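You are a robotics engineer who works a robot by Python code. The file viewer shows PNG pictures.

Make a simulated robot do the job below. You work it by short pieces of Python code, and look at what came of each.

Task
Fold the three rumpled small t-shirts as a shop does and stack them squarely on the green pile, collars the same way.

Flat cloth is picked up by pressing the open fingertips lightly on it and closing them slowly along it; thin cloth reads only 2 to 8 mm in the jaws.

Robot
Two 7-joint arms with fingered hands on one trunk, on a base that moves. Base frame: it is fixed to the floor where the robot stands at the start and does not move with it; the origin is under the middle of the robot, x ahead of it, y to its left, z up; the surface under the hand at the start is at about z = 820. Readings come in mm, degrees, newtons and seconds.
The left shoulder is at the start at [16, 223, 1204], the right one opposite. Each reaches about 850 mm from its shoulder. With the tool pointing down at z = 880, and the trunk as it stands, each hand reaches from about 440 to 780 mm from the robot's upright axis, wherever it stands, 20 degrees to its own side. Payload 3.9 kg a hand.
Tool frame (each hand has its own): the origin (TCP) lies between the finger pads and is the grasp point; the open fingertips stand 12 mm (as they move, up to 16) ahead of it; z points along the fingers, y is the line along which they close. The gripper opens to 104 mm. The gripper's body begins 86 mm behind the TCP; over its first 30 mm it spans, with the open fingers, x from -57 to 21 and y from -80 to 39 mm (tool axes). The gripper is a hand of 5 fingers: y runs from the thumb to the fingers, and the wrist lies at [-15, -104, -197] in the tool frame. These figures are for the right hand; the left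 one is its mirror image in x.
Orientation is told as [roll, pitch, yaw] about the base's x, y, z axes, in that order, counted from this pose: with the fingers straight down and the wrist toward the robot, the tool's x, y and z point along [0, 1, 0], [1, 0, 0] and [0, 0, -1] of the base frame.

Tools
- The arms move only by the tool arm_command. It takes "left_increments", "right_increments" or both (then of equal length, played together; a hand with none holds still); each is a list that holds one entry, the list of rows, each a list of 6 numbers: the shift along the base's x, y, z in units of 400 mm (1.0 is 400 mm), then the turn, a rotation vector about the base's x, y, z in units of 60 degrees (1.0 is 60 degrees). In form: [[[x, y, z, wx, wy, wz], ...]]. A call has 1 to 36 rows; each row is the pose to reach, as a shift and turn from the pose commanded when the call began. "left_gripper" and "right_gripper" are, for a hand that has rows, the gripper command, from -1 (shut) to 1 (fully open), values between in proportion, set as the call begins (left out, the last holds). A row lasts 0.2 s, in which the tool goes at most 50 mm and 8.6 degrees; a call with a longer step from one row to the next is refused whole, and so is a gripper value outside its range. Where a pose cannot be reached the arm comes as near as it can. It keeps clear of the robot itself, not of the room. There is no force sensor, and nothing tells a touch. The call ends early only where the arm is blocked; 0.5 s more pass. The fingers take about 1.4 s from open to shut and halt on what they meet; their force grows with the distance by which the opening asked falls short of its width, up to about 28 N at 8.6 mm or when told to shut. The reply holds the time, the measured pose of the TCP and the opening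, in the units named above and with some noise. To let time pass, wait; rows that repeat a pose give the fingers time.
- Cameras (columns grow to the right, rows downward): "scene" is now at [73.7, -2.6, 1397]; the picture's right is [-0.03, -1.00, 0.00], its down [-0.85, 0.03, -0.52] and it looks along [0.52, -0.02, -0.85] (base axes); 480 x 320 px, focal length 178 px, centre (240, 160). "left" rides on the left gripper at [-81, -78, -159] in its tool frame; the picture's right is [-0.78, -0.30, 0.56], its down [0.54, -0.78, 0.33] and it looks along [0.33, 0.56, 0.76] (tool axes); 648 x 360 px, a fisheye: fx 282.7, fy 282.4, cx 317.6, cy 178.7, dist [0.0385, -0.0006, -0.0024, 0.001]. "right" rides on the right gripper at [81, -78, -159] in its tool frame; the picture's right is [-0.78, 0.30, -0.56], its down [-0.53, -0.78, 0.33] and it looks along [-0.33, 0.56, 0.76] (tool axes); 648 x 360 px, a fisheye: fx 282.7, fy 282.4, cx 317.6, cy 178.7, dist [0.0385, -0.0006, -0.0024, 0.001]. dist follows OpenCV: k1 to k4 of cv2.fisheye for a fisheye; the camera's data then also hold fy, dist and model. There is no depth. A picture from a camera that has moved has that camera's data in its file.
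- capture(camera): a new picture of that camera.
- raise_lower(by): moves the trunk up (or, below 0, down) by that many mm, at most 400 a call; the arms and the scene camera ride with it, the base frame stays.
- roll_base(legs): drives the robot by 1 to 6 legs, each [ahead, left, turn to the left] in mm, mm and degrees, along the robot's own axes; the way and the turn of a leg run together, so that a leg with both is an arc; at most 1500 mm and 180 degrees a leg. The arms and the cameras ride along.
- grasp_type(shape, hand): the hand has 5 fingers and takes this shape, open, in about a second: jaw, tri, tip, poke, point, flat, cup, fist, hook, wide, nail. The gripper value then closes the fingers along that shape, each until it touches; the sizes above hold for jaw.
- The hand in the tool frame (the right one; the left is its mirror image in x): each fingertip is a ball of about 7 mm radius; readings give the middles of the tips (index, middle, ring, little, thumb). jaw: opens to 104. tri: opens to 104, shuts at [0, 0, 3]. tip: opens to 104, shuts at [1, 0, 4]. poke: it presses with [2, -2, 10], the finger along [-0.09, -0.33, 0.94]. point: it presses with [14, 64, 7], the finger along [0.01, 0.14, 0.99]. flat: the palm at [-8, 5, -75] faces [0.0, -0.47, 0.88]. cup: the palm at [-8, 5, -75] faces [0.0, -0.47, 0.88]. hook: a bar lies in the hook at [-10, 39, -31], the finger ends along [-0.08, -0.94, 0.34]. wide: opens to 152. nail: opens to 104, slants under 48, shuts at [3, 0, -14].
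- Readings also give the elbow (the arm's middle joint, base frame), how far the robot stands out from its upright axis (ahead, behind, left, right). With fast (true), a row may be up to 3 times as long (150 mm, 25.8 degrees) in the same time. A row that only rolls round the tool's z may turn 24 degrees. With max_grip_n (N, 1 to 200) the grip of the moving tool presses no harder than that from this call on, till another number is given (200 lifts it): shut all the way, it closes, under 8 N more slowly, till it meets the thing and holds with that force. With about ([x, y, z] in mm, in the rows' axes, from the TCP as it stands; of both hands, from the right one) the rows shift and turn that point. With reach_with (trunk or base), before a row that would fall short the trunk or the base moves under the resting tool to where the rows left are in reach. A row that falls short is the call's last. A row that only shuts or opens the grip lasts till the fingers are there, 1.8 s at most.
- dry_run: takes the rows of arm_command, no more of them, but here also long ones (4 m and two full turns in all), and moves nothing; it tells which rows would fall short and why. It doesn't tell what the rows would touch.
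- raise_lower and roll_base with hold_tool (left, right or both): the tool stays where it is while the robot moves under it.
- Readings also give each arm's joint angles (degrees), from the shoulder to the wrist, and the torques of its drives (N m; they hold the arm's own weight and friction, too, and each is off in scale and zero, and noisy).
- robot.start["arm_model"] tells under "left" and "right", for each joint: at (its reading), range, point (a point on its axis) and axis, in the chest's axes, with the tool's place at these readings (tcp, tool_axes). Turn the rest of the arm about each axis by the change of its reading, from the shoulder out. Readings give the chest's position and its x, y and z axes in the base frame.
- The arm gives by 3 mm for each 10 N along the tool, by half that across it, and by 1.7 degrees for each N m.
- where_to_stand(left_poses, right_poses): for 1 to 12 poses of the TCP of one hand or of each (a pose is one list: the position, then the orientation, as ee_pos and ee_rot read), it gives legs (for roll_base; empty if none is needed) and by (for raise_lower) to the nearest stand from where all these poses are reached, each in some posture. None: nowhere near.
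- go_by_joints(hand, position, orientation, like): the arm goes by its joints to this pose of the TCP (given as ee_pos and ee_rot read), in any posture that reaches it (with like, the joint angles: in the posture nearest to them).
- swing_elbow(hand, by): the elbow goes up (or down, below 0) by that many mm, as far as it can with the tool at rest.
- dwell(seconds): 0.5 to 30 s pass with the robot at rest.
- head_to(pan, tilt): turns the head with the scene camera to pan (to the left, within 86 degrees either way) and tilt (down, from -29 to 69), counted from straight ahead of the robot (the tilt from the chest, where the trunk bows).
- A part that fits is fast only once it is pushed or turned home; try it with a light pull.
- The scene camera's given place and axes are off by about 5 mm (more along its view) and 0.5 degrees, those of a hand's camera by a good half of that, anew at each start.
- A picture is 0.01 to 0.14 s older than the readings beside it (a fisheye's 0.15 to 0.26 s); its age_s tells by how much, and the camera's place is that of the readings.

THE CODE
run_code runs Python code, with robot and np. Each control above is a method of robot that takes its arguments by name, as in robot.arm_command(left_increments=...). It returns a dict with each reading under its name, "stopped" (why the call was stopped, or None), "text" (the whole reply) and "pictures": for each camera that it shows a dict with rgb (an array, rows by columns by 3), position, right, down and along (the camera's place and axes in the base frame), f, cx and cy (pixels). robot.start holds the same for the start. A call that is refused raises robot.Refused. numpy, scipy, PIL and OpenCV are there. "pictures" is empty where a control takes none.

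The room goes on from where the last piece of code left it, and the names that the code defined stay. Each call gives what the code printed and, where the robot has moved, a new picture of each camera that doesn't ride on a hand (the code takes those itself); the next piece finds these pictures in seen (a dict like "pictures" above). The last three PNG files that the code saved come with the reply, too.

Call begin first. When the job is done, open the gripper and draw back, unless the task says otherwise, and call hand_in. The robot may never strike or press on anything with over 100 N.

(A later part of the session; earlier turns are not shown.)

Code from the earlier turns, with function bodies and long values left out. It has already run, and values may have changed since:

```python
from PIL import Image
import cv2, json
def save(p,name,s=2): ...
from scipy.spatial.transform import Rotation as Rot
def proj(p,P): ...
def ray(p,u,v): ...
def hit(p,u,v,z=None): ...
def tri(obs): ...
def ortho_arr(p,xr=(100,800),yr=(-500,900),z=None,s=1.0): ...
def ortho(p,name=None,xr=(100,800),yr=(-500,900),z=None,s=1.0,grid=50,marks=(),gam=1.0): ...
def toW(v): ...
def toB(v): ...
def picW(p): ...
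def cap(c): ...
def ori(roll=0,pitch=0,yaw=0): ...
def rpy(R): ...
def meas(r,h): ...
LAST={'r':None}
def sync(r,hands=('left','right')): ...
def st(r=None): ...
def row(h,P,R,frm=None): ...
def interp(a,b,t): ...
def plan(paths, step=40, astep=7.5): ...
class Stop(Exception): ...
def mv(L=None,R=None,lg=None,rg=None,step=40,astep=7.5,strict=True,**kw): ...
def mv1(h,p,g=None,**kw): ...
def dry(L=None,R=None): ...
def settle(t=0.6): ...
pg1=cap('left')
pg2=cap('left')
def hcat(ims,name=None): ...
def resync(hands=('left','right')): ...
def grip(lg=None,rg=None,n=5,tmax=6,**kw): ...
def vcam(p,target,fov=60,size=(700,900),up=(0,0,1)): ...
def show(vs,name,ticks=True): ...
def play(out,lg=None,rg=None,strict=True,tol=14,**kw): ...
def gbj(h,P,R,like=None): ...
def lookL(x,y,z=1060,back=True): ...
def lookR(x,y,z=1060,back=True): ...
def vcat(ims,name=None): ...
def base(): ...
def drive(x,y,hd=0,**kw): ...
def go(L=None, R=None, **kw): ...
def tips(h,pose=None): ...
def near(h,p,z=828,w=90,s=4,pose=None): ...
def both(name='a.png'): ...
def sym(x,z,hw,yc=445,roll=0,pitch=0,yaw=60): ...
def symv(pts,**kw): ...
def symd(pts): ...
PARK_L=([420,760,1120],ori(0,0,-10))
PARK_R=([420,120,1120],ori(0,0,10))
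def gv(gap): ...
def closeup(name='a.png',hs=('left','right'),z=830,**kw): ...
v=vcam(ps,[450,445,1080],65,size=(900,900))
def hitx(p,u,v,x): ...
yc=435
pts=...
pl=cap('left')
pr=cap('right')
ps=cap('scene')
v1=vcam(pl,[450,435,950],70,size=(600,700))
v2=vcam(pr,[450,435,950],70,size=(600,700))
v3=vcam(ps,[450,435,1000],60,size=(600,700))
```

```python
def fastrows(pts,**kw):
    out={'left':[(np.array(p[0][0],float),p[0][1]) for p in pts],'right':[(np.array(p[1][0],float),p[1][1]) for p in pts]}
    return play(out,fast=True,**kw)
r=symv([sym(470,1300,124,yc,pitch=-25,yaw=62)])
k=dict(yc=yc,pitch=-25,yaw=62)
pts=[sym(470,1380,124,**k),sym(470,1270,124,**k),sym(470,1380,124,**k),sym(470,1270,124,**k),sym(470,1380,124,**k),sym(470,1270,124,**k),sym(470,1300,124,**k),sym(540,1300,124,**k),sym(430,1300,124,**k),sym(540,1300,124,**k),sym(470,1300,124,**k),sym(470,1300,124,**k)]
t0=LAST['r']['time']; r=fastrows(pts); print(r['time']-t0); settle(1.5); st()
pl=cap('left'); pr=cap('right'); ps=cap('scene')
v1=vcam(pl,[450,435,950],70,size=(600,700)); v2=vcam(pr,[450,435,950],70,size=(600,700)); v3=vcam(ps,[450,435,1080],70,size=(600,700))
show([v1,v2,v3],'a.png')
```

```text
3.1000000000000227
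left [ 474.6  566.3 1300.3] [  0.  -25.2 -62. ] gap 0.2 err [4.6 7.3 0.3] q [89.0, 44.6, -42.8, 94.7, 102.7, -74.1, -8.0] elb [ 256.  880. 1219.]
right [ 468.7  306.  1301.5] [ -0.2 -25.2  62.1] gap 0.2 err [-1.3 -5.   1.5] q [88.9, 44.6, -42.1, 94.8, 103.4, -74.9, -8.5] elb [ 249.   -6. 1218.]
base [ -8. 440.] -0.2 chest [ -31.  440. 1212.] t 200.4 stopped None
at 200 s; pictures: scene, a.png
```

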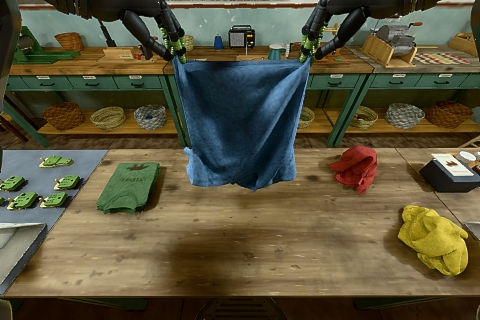

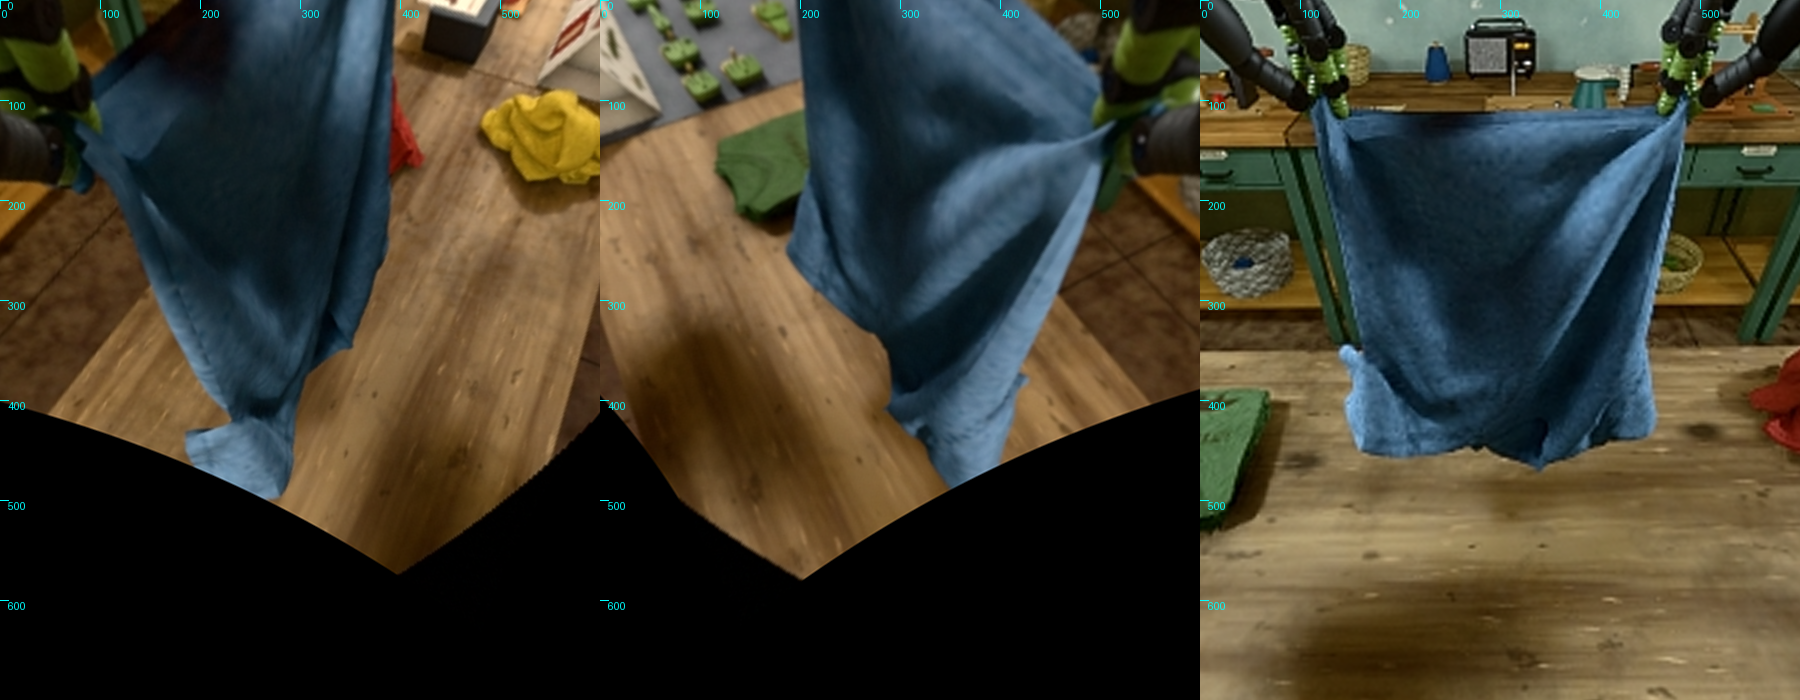

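```python
resync(); hw=128
pts=[sym(720,1250,hw,yc,pitch=-40,yaw=45),sym(720,1178,hw,yc,pitch=-40,yaw=45),sym(600,1140,hw,yc,pitch=-30,yaw=55),sym(430,1000,hw,yc,pitch=-15,yaw=70),sym(265,860,hw,yc,pitch=0,yaw=80),sym(235,840,hw,yc,pitch=0,yaw=80)]
symd(pts)
r=symv(pts[:1],step=35); settle(1.0)
r=symv(pts[1:3],step=25); ps=cap('scene'); v1=vcam(ps,[600,435,950],70,size=(800,700))
r=symv(pts[3:],step=30); settle(); st()
robot.head_to(pan=0,tilt=62); ps=cap('scene')
hcat([Image.fromarray(v1['rgb']),ortho(ps,None,xr=(140,700),yr=(150,730),z=828,s=1.3)],'a.png')
```

```text
['every row is in reach']
left [231.5 557.6 843.3] [ -0.2  -0.2 -79.8] gap 0.2 err [-3.5 -5.4  3.3] q [34.0, 61.6, -67.9, 135.5, 59.3, -50.6, -12.5] elb [ 111.  940. 1070.]
right [233.8 312.6 841.5] [ 0.  0. 80.] gap 0.2 err [-1.2  5.6  1.5] q [32.2, 62.1, -65.4, 134.4, 61.9, -50.8, -16.7] elb [ 100.  -66. 1069.]
base [ -8. 440.] -0.2 chest [ -32.  440. 1209.] t 215.4 stopped None
at 217 s; pictures: scene, a.png
```

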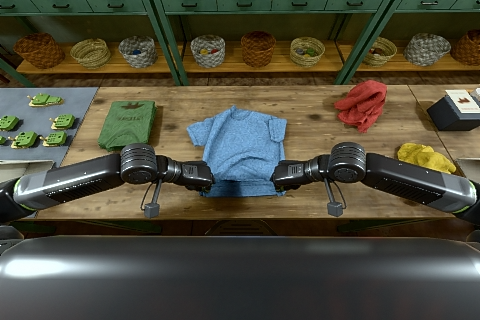

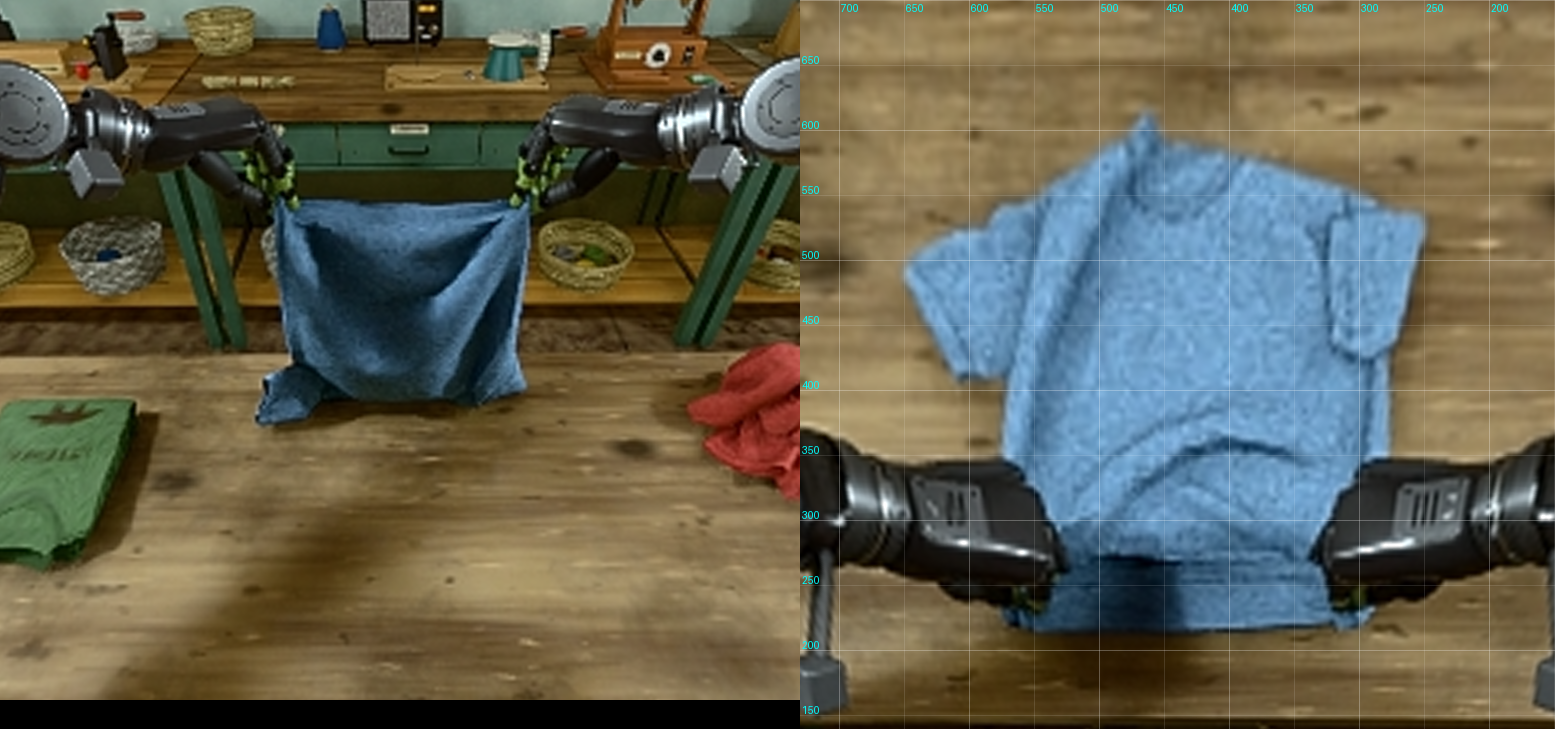

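```python
r=symv([sym(232,834,hw,yc,yaw=80)],step=20)
r=grip(lg=gv(45),rg=gv(45))
r=symv([sym(245,890,hw+5,yc,yaw=80),sym(360,1020,220,yc,yaw=50)])
r=mv(L=PARK_L,R=PARK_R)
def survey(x=430,yl=520,yr=350,z=1080,xr=(160,660),yrr=(190,690),s=1.8,zz=828,name='a.png'):
    global pl,pr
    pl=lookL(x,yl,z); pr=lookR(x,yr,z)
    hcat([ortho(p,None,xr=xr,yr=yrr,z=zz,s=s) for p in (pl,pr)],name)
survey()
```

```text
gaps 46.3 44.6 t 219.7
at 233 s; pictures: scene, a.png
```

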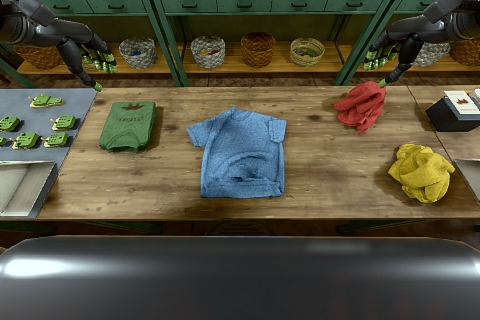

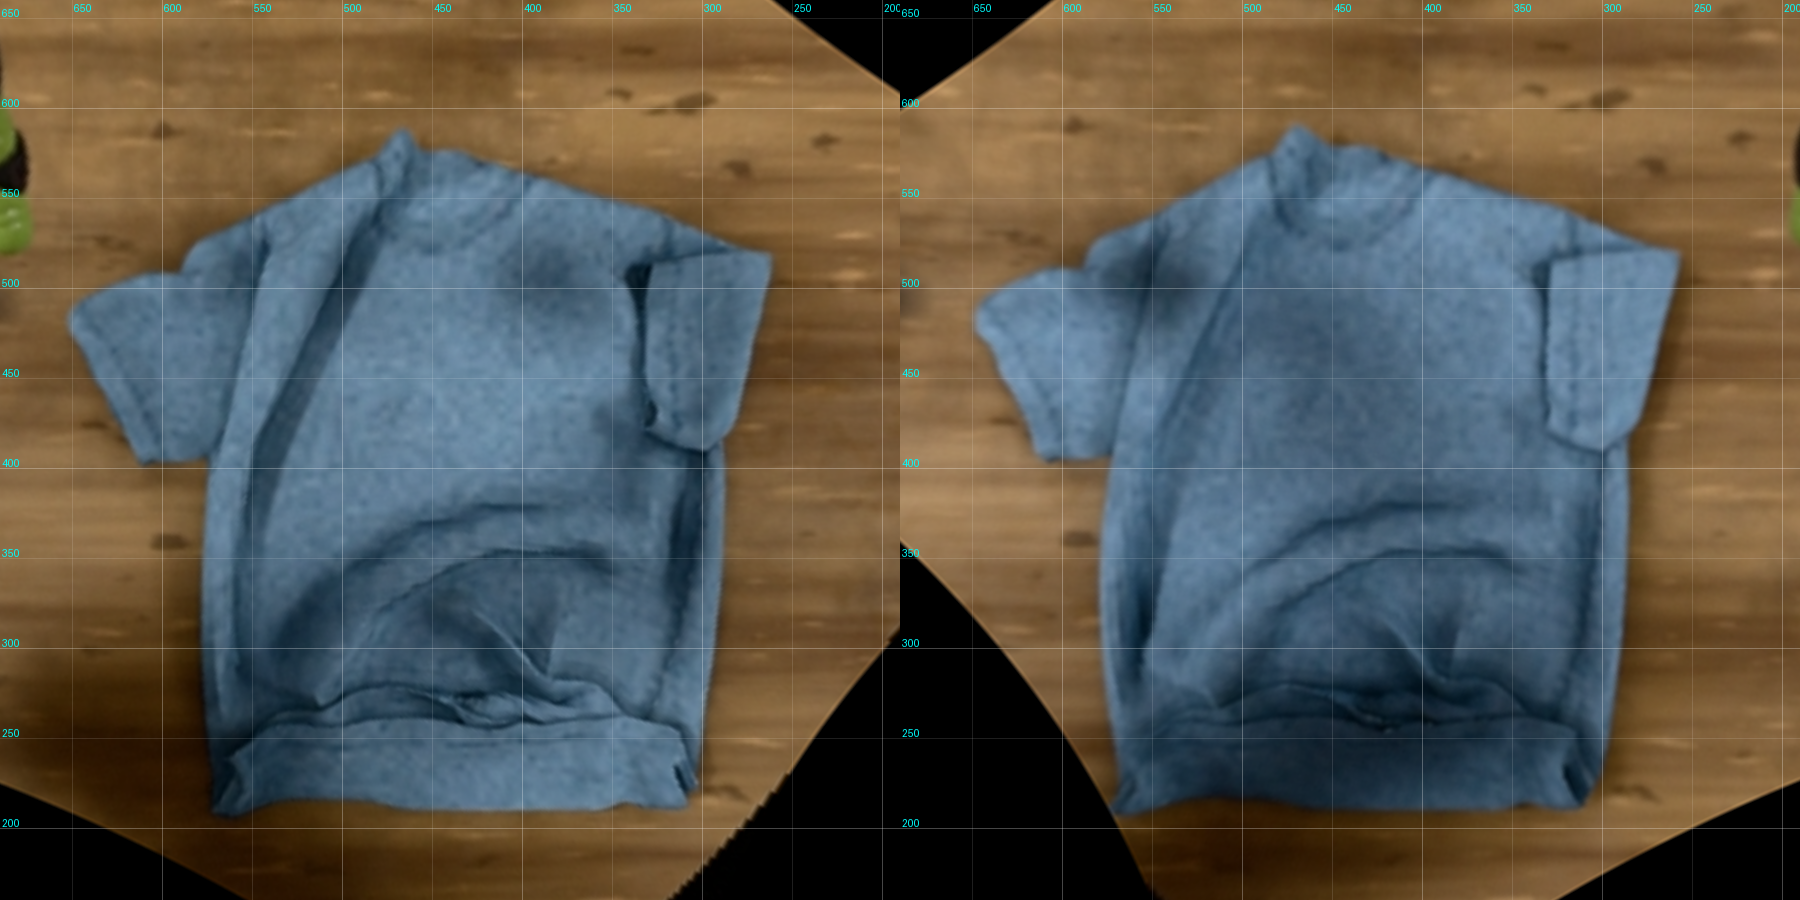

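```python
CAL=[]
for h,sg,yc_ in (('left',-1,660),('right',1,230)):
    for (x,dy,z,pi,yw) in [(400,0,1080,15,0),(430,0,960,10,70),(350,-30,1000,0,30),(480,30,1020,20,-15),(380,0,950,5,0)]:
        mv1(h,([x,yc_+dy,z],ori(0,pi,sg*yw))); settle(); CAL.append((h,cap(h)))
    mv1(h,PARK_L if h=='left' else PARK_R)
settle(); CAL.append(('scene',cap('scene'))); robot.head_to(pan=0,tilt=50); settle(); CAL.append(('scene',cap('scene'))); robot.head_to(pan=0,tilt=62)
CAL+= [('left',pl),('right',pr)]
sift=cv2.SIFT_create(contrastThreshold=0.015)
cxr=(160,730); cyr=(0,1080); F=[]
for h,p in CAL:
    a=ortho_arr(p,cxr,cyr,820,1.0); hsv=cv2.cvtColor(a,cv2.COLOR_RGB2HSV)
    m=((hsv[...,0]>8)&(hsv[...,0]<24)&(hsv[...,2]>45)&(hsv[...,1]>50)).astype(np.uint8)
    m=cv2.erode(cv2.morphologyEx(m,cv2.MORPH_CLOSE,np.ones((9,9),np.uint8)),np.ones((21,21),np.uint8))
    g=cv2.cvtColor(a,cv2.COLOR_RGB2GRAY).astype(np.float32); g=cv2.GaussianBlur(g,(0,0),1.5)/(cv2.GaussianBlur(g,(0,0),12)+5)
    F.append((g,m))
M=[]
for i in range(len(CAL)):
    gi,mi=F[i]; pts_=cv2.goodFeaturesToTrack(gi,60,0.05,25,mask=mi,blockSize=11)
    if pts_ is None: continue
    for j in range(i+1,len(CAL)):
        gj,mj=F[j]
        for u,v_ in pts_[:,0].astype(int):
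            w=16; s_=16
            if u<w+s_ or v_<w+s_ or u>=gi.shape[1]-w-s_ or v_>=gi.shape[0]-w-s_ or not mj[v_,u]: continue
            c=cv2.matchTemplate(gj[v_-w-s_:v_+w+s_+1,u-w-s_:u+w+s_+1],gi[v_-w:v_+w+1,u-w:u+w+1],cv2.TM_CCOEFF_NORMED)
            _,mx,_,(a,b)=cv2.minMaxLoc(c)
            if mx>0.85 and 0<a<2*s_ and 0<b<2*s_:
                da=0.5*(c[b,a-1]-c[b,a+1])/(c[b,a-1]-2*c[b,a]+c[b,a+1]); db=0.5*(c[b-1,a]-c[b+1,a])/(c[b-1,a]-2*c[b,a]+c[b+1,a])
                M.append((i,j,cxr[1]-v_,cyr[1]-u,cxr[1]-(v_+b+db-s_),cyr[1]-(u+a+da-s_)))
M=np.array(M); print(len(M))
from scipy.optimize import least_squares
IDX={'left':0,'right':1,'scene':2}
def fixcam(p,prm):
    A=np.stack([p['right'],p['down'],p['along']],1); q=dict(p)
    q['position']=p['position']+A@prm[:3]; A2=A@Rot.from_rotvec(np.radians(prm[3:])).as_matrix()
    q['right'],q['down'],q['along']=A2.T; return q
def res(x):
    cams=[]
    for h,p in CAL:
        q=fixcam(p,x[6*IDX[h]:6*IDX[h]+6]); A=np.stack([p['right'],p['down'],p['along']],1); A2=np.stack([q['right'],q['down'],q['along']],1)
        cams.append((p['position'],q['position'],A2@A.T))
    O=np.array([c[0] for c in cams]); O2=np.array([c[1] for c in cams]); T=np.array([c[2] for c in cams])
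    def f(k,xy):
        k=k.astype(int); P=np.c_[xy,np.full(len(k),820.)]; d=np.einsum('nij,nj->ni',T[k],P-O[k]); return (O2[k]+d*((820-O2[k][:,2])/d[:,2])[:,None])[:,:2]
    e=(f(M[:,0],M[:,2:4])-f(M[:,1],M[:,4:6])).ravel()
    return np.r_[e,3*x/np.array([3,3,3,.3,.3,.3]*2+[5,5,7,.5,.5,.5])]
print('before',np.median(np.abs(res(np.zeros(18))[:-18])))
sol=least_squares(res,np.zeros(18),loss='soft_l1',f_scale=1.5); print(sol.x.reshape(3,6).round(2),'after',np.median(np.abs(res(sol.x)[:-18])))
```

```text
1199
before 2.4623331167738627
[[-2.19  1.31 -8.09  0.17 -0.17  0.03]
 [ 0.36  1.43 -5.89  0.08 -0.01 -0.13]
 [ 0.81 -0.51  0.71 -0.59 -0.44 -0.06]] after 0.8654625648351839
at 267 s; pictures: scene
```

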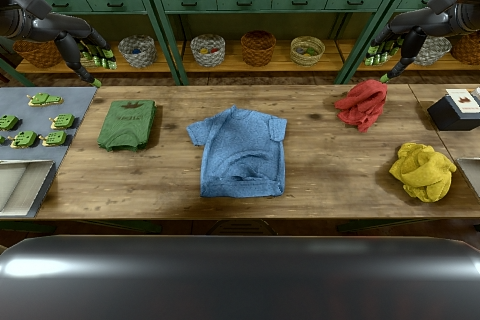

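```python
CX=sol.x.copy()
def cap(c): return fixcam(picW(robot.capture(camera=c)['pictures'][c]),CX[6*IDX[c]:6*IDX[c]+6])
pl=fixcam(pl,CX[0:6]); pr=fixcam(pr,CX[6:12]); pg1=fixcam(pg1,CX[0:6]); pg2=fixcam(pg2,CX[0:6])
def stereo(pa,pb,xr,yr,zs=np.arange(818,880,1.5),s=1.0,win=9):
    best=None
    C=[]
    def nrm(p,z):
        g=cv2.cvtColor(ortho_arr(p,xr,yr,z,s),cv2.COLOR_RGB2GRAY).astype(np.float32); g=np.log(g+8)
        return cv2.GaussianBlur(g,(0,0),0.8)-cv2.GaussianBlur(g,(0,0),5)
    for z in zs:
        a=nrm(pa,z); b=nrm(pb,z); G=lambda x:cv2.GaussianBlur(x,(0,0),win/2)
        C.append(G(a*b)/np.sqrt(G(a*a)*G(b*b)+1e-9))
    C=np.array(C); C=np.array([cv2.GaussianBlur(c,(0,0),2) for c in C])
    return zs[C.argmax(0)],C.max(0)
def hmap(pa,pb,xr,yr,s=1.8,zmax=870,zmin=818):
    Z,Q=stereo(pa,pb,xr,yr,zs=np.arange(zmin,zmax,1.5))
    col=cv2.applyColorMap(np.clip((Z-zmin)/(zmax-zmin)*255,0,255).astype(np.uint8),cv2.COLORMAP_JET)[...,::-1].copy(); col[Q<0.45]=0
    return Image.fromarray(col).resize((int(col.shape[1]*s),int(col.shape[0]*s))),Z
im,Z=hmap(pl,pr,(160,660),(190,690))
hcat([ortho(pl,None,xr=(160,660),yr=(190,690),z=828,s=1.8),im],'a.png')
```

```text
at 267 s; pictures: a.png
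```

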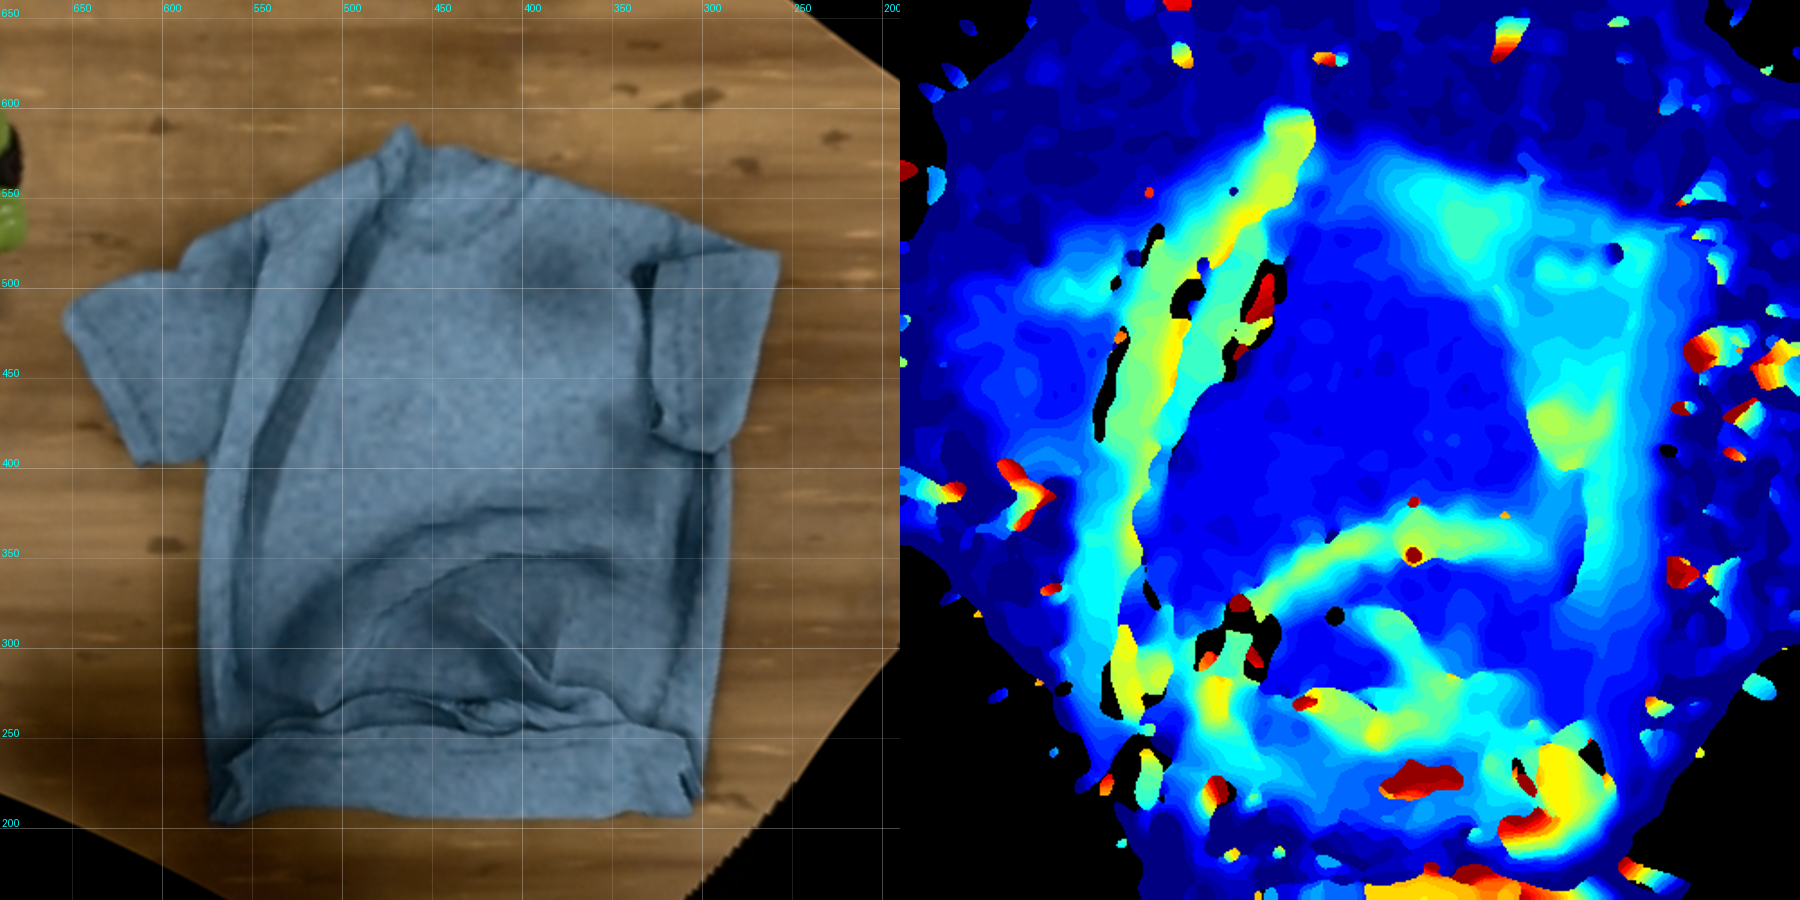

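```python
r=go(R=([462,322,885],ori(0,0,88)),rg=gv(40))
r=mv(R=([462,322,838],None),step=15)
r=grip(rg=-1)
r=mv(R=([462,315,880],None),step=15); settle()
pr=cap('right'); save(pr,'a.png',2); st()
```

```text
gaps 46.2 0.0 t 274.5
left [ 418.8  752.7 1120.1] [ -0.2   0.  -10. ] gap 46.2 err [-1.2 -7.3  0.1] q [76.2, 74.4, -50.8, 120.4, 78.3, -82.8, 33.9] elb [ 114.  971. 1197.]
right [462.7 313.3 879.9] [-0.1  0.  88.1] gap 0.0 err [ 0.7 -1.7 -0.1] q [58.8, 39.3, -64.7, 87.1, 93.7, -67.3, -52.0] elb [ 235.   21. 1077.]
base [ -8. 440.] -0.2 chest [ -30.  441. 1210.] t 276.2 stopped None
at 276 s; pictures: scene, a.png
```

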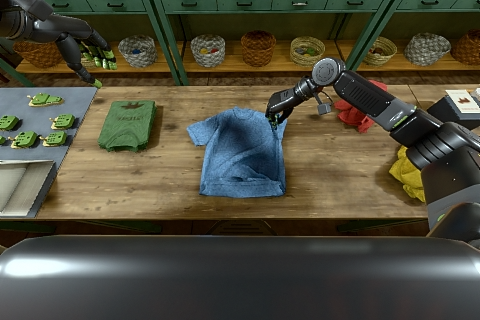

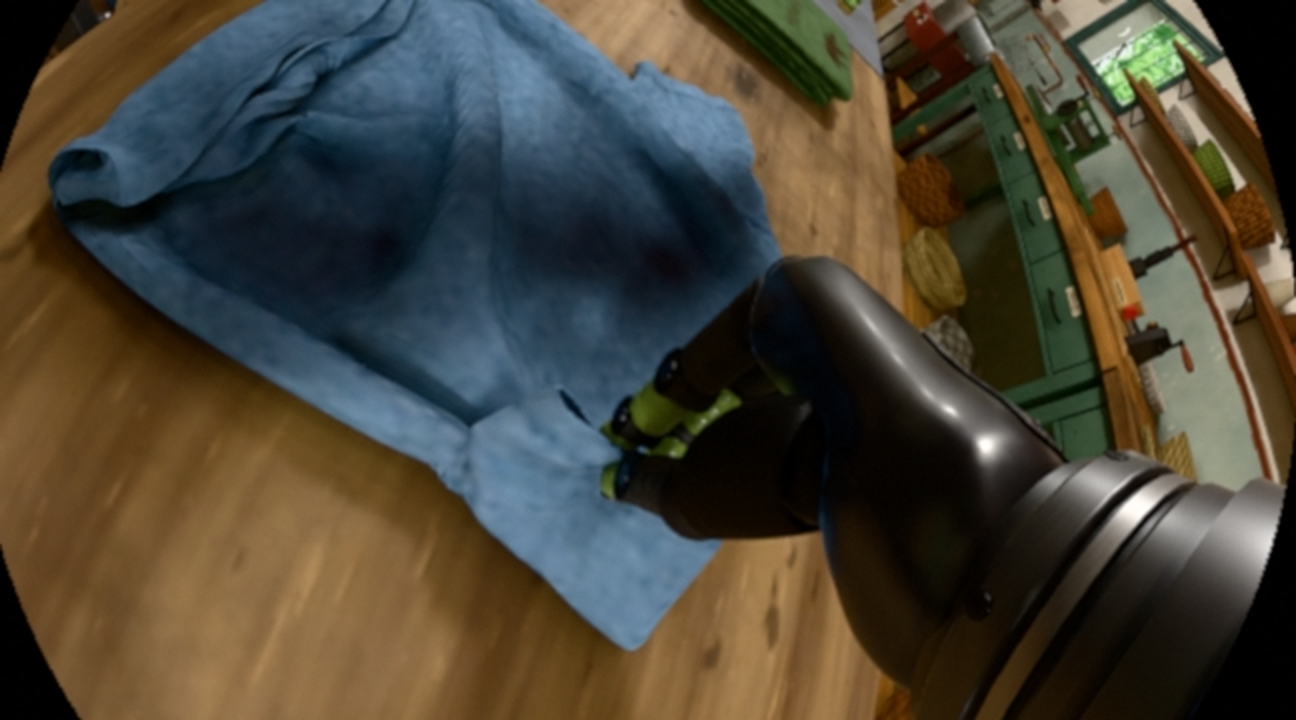

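```python
r=mv(R=([465,300,840],None),step=15)
r=grip(rg=gv(35))
r=mv(R=([465,300,900],None),step=20)
r=grip(rg=-1); settle()
pr=cap('right'); ortho(pr,'a.png',xr=(330,600),yr=(200,470),z=832,s=3,grid=25)
```

```text
gaps 46.2 35.7 t 279.4
gaps 46.2 0.1 t 283.5
at 284 s; pictures: scene, a.png
```

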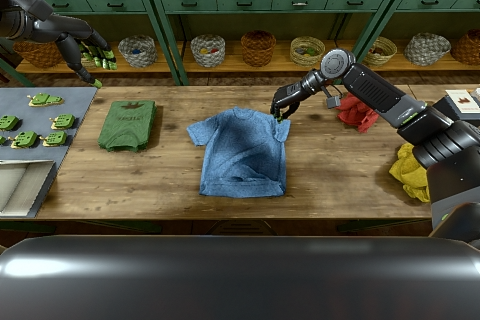

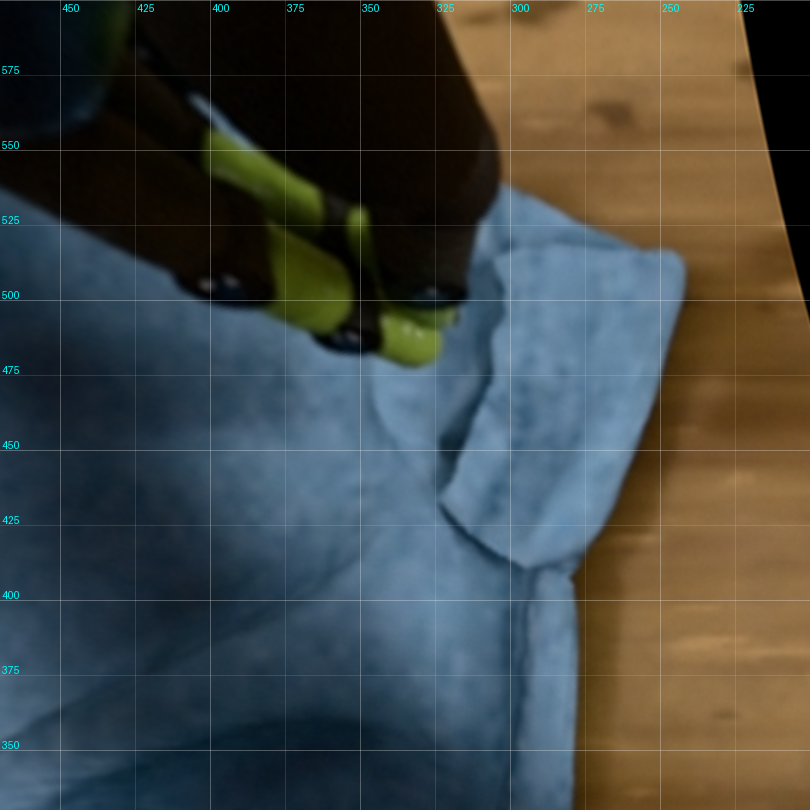

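```python
def survey(x=430,yl=520,yr=350,z=1080,xr=(160,660),yrr=(190,690),s=1.8,zz=828,name='a.png',zmax=870,zmin=818):
    global pl,pr,Z
    pl=lookL(x,yl,z); pr=lookR(x,yr,z)
    im,Z=hmap(pl,pr,xr,yrr,s,zmax,zmin)
    hcat([ortho(pl,None,xr=xr,yr=yrr,z=zz,s=s),im],name)
mv(R=([450,250,1000],ori(0,0,50))); mv(R=PARK_R)
survey(); ortho(pr,'b.png',xr=(380,620),yr=(200,500),z=832,s=3,grid=25)
```

```text
at 296 s; pictures: scene, a.png, b.png
```

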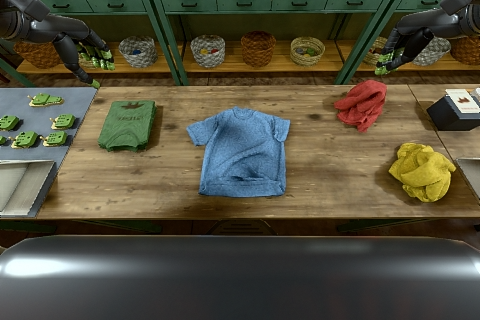

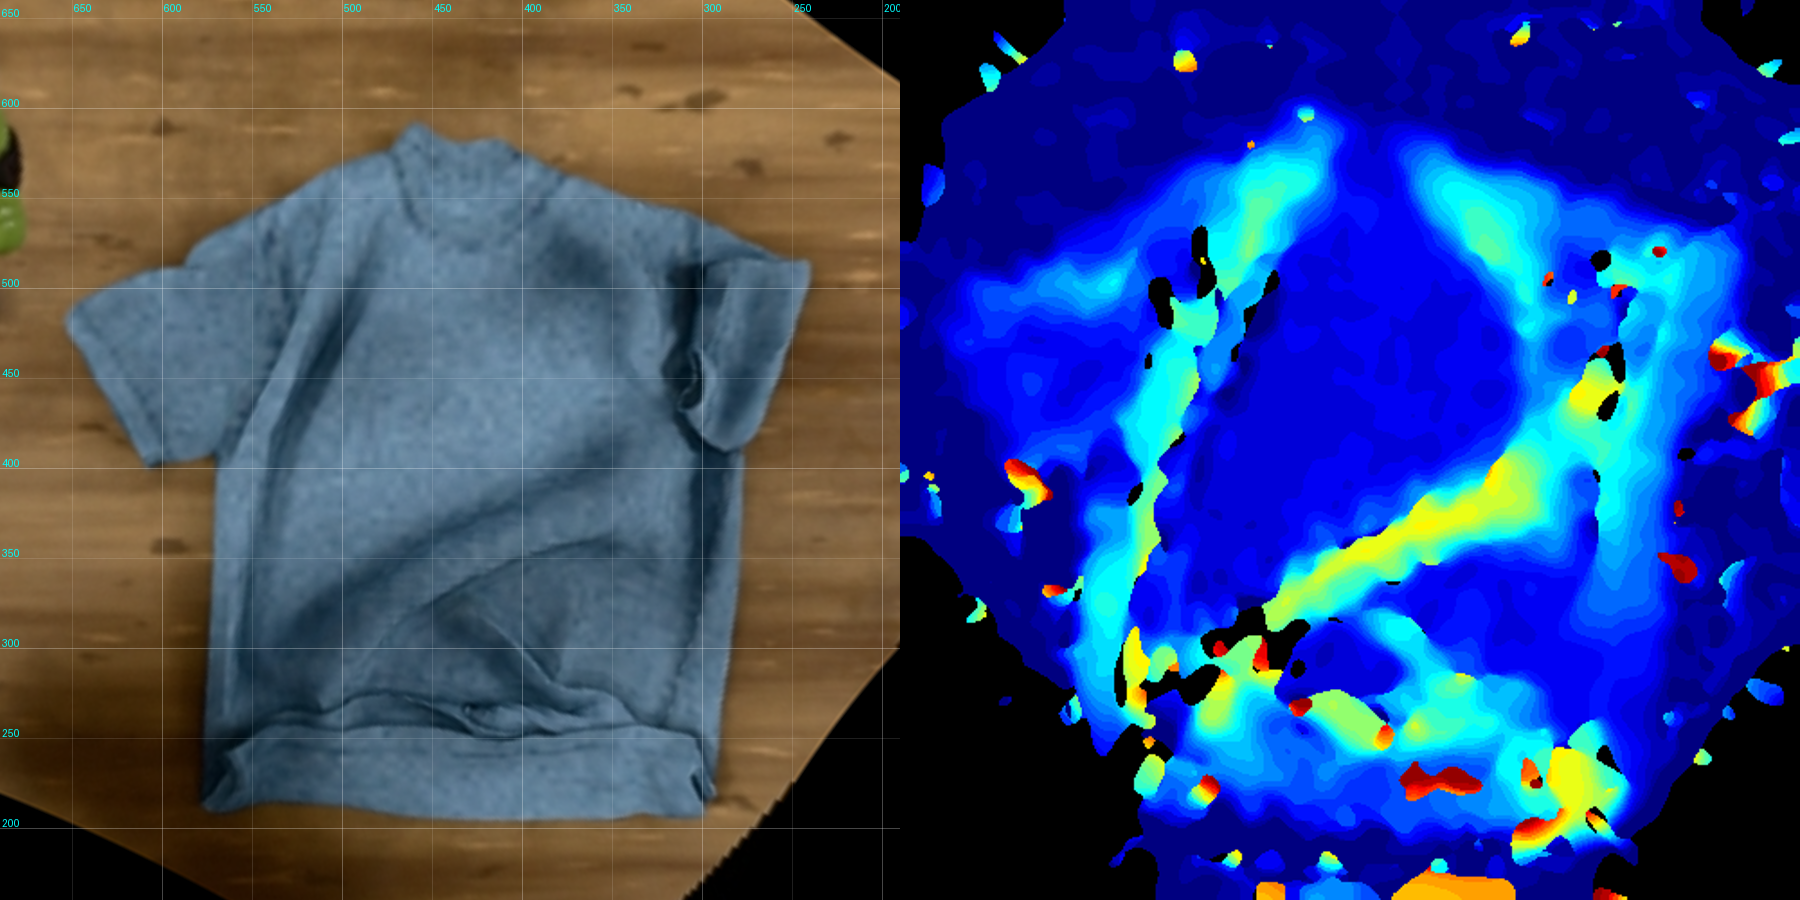

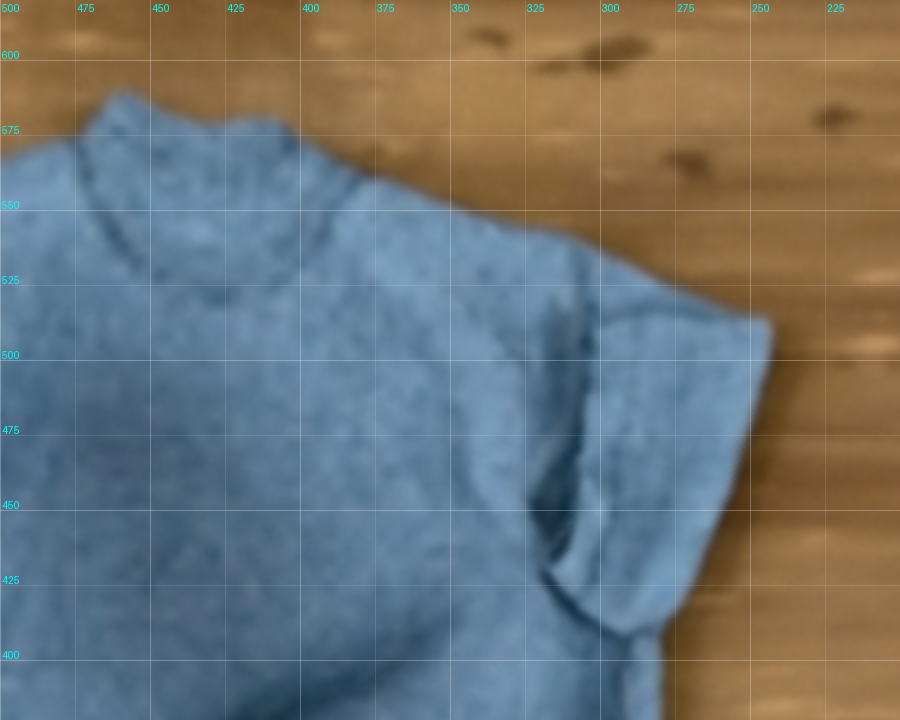

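```python
r=go(L=([455,610,880],ori(0,0,-75)),R=([468,288,880],ori(0,0,85)),lg=-1,rg=-1); settle(1.5)
r=mv(L=([455,610,831],None),R=([468,288,835],None),step=15); settle(); st()
r=mv(R=[([466,240,833],None),([462,175,832],None)],step=12); settle(); st()
r=mv(L=([455,610,900],None),R=([462,175,900],None),step=25); settle()
pr=cap('right'); ps=cap('scene'); hcat([ortho(pr,None,xr=(330,600),yr=(130,430),z=826,s=3,grid=25),ortho(ps,None,xr=(160,660),yr=(140,690),z=826,s=1.6)],'a.png')
```

```text
left [453.4 611.4 833. ] [  0.4  -0.1 -75. ] gap 0.0 err [-1.6  1.4  2. ] q [53.0, 48.5, -67.5, 91.7, 90.4, -54.3, -44.4] elb [ 199.  896. 1074.]
right [469.6 286.4 834.8] [ 0.  -0.1 85. ] gap 0.1 err [ 1.6 -1.6 -0.2] q [54.6, 40.3, -64.9, 82.3, 93.9, -63.1, -57.1] elb [ 222.   17. 1062.]
base [ -8. 440.] -0.2 chest [ -32.  440. 1211.] t 303.9 stopped None
left [453.5 610.8 833. ] [  0.3  -0.1 -75. ] gap 0.0 err [-1.5  0.8  2. ] q [54.2, 48.9, -68.9, 91.9, 91.1, -53.7, -44.2] elb [ 200.  898. 1076.]
right [462.8 176.  832.7] [-0.1 -0.1 84.9] gap 0.1 err [0.8 1.  0.7] q [52.6, 50.7, -61.7, 78.2, 103.1, -67.4, -71.9] elb [ 184.  -26. 1078.]
base [ -8. 440.] -0.2 chest [ -31.  441. 1208.] t 307.8 stopped None
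at 310 s; pictures: scene, a.png
```

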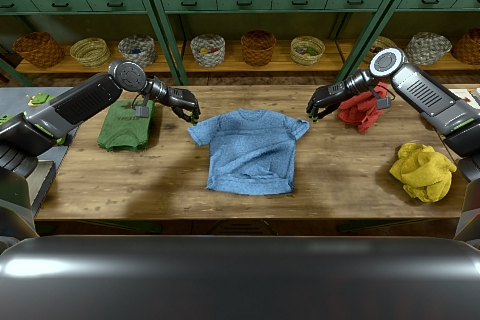

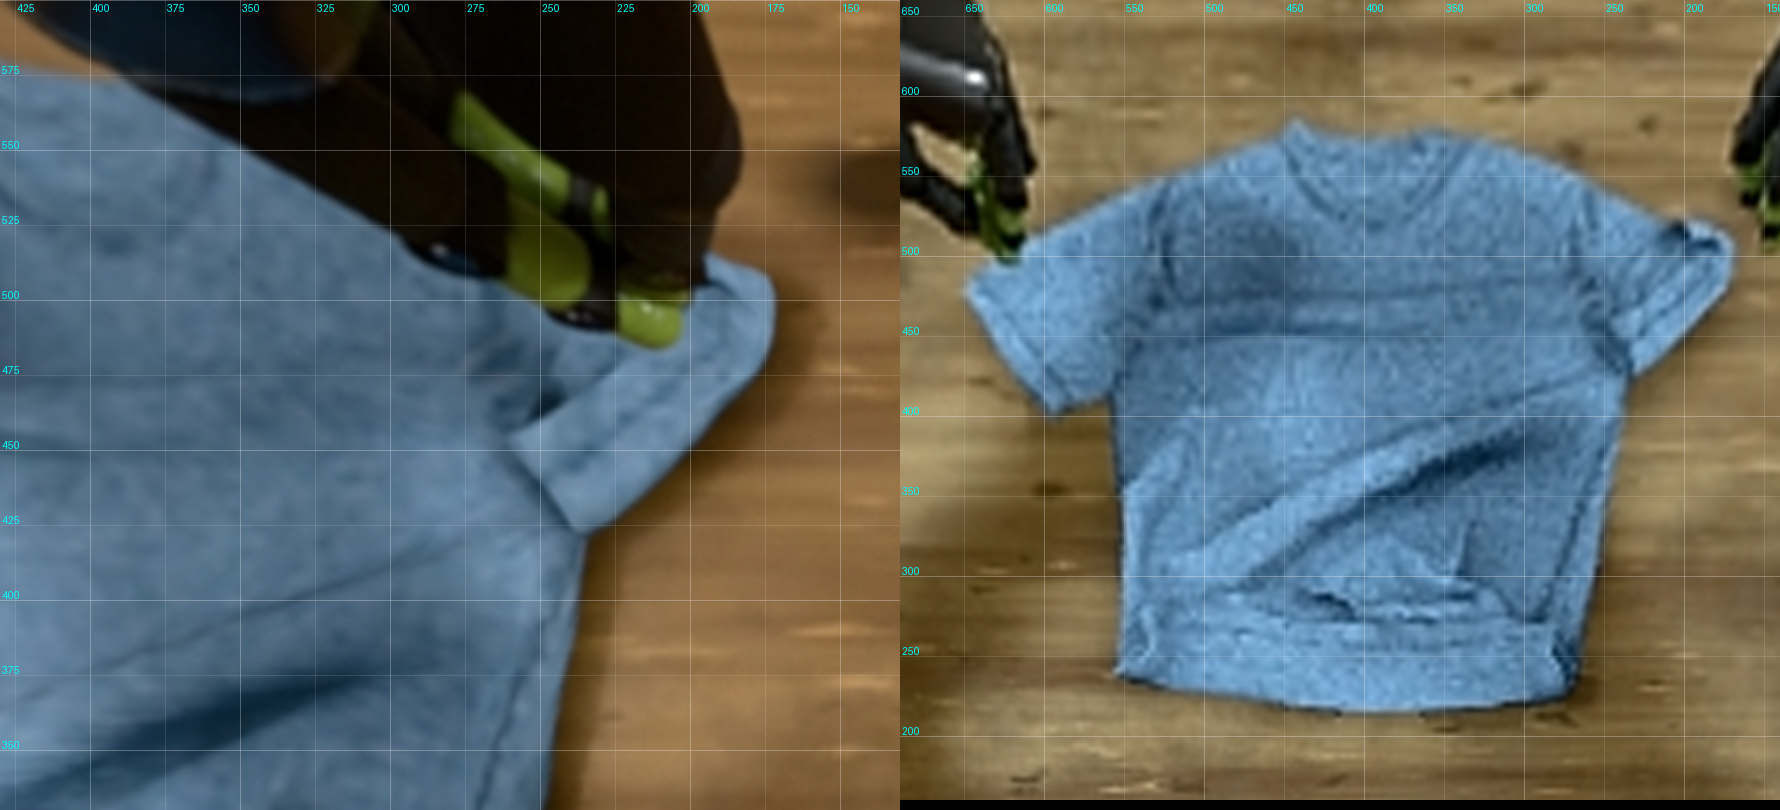

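```python
r=mv(L=([500,370,900],ori(0,0,-70)),R=([448,240,880],ori(0,0,85)))
r=go(L=([500,370,860],ori(0,0,-70)),R=([448,240,870],ori(0,0,85)))
r=mv(L=([500,370,830],None),R=([448,240,836],None),step=15); settle()
r=mv(R=[([420,215,834],None),([385,185,832],None)],step=12); settle(); st()
r=mv(L=([500,380,920],None),R=([385,185,920],None),step=25)
r=mv(L=PARK_L,R=PARK_R)
survey(yl=490,yr=310,yrr=(150,670),s=1.7)
```

```text
left [500.3 368.6 831.3] [  0.    0.1 -70.3] gap 0.0 err [ 0.3 -1.4  1.3] q [61.7, 12.8, -75.7, 71.5, 71.4, -51.6, -18.1] elb [ 294.  715. 1054.]
right [385.7 184.7 834.4] [ 0.1  0.3 84.9] gap 0.1 err [ 0.7 -0.3  2.4] q [44.8, 61.3, -60.8, 98.3, 100.4, -60.5, -63.5] elb [ 129.  -63. 1089.]
base [ -8. 440.] -0.2 chest [ -31.  438. 1208.] t 318.9 stopped None
at 332 s; pictures: scene, a.png
```

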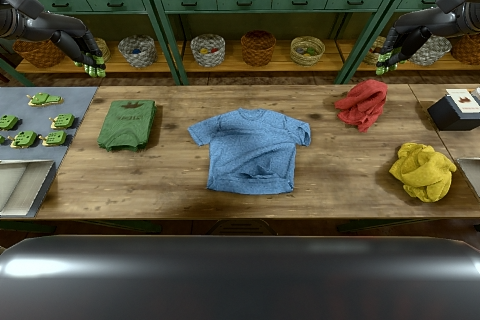

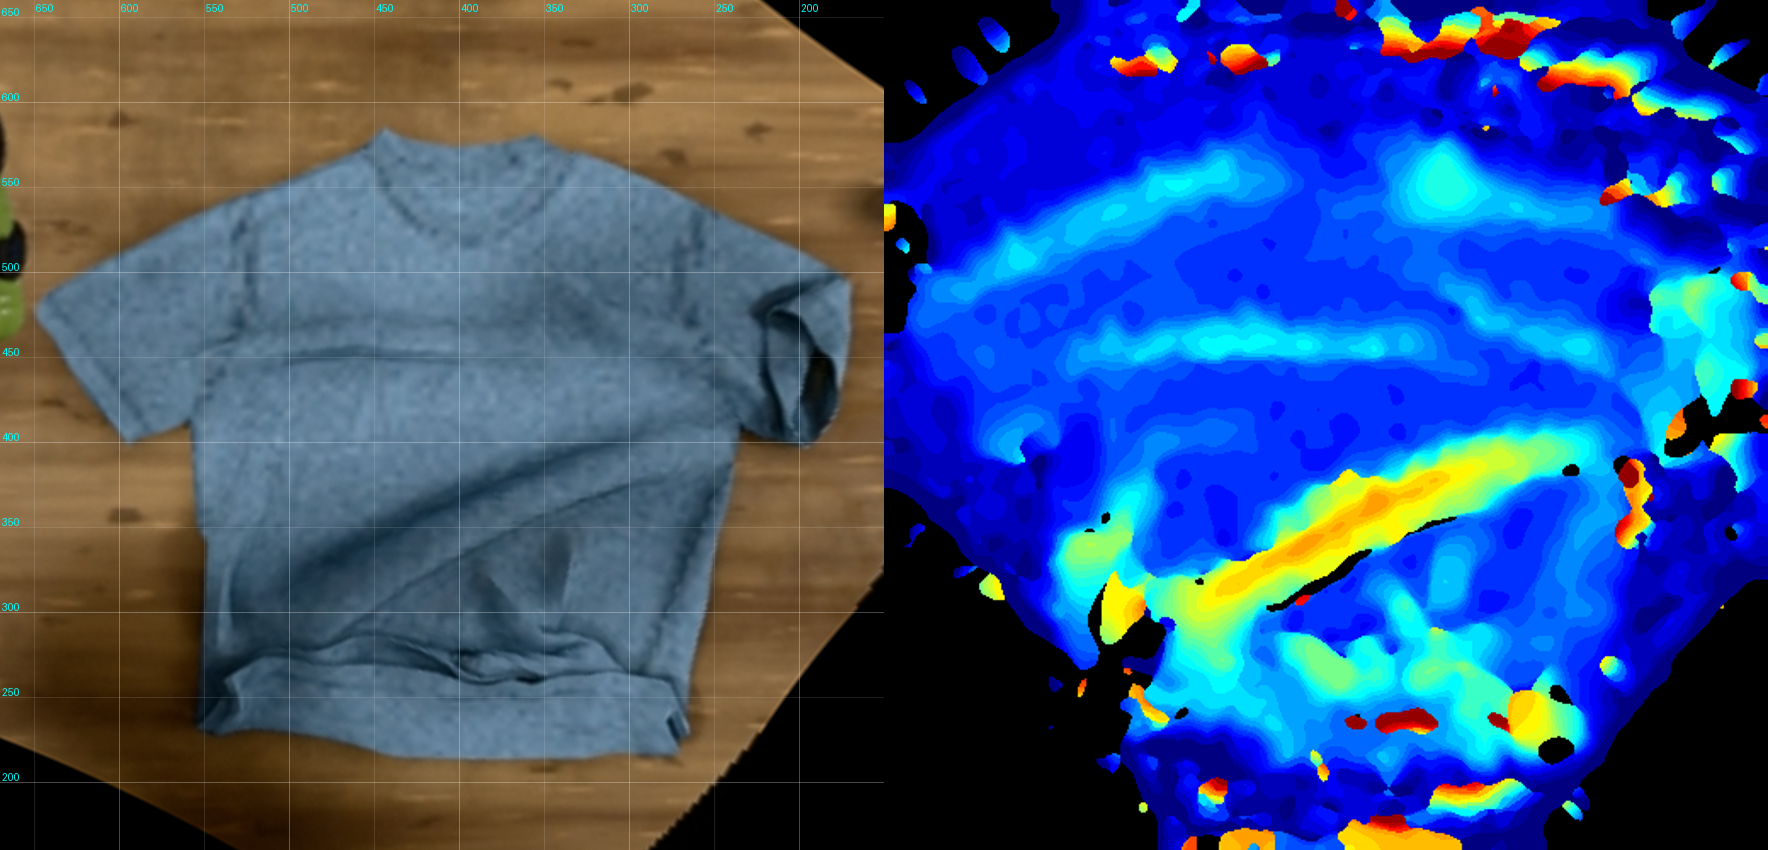

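```python
drive(-70,405)
PARK_L=([370,720,1120],ori(0,0,-10)); PARK_R=([370,90,1120],ori(0,0,10))
r=go(L=([290,560,920],ori(0,0,-70)),R=([290,245,920],ori(0,0,70)),lg=gv(35),rg=gv(35)); settle()
pl=cap('left'); pr=cap('right')
v1=vcam(pl,[250,530,835],35,size=(600,600),up=(1,0,0)); v2=vcam(pr,[250,280,835],35,size=(600,600),up=(1,0,0))
v3=vcam(pr,[250,530,835],22,size=(600,600),up=(0,0,1)); v4=vcam(pl,[250,280,835],22,size=(600,600),up=(0,0,1))
show([v1,v2],'a.png'); show([v3,v4],'b.png')
```

```text
base [-7.100e+01  4.046e+02 -4.000e-01]
at 338 s; pictures: scene, a.png, b.png
```

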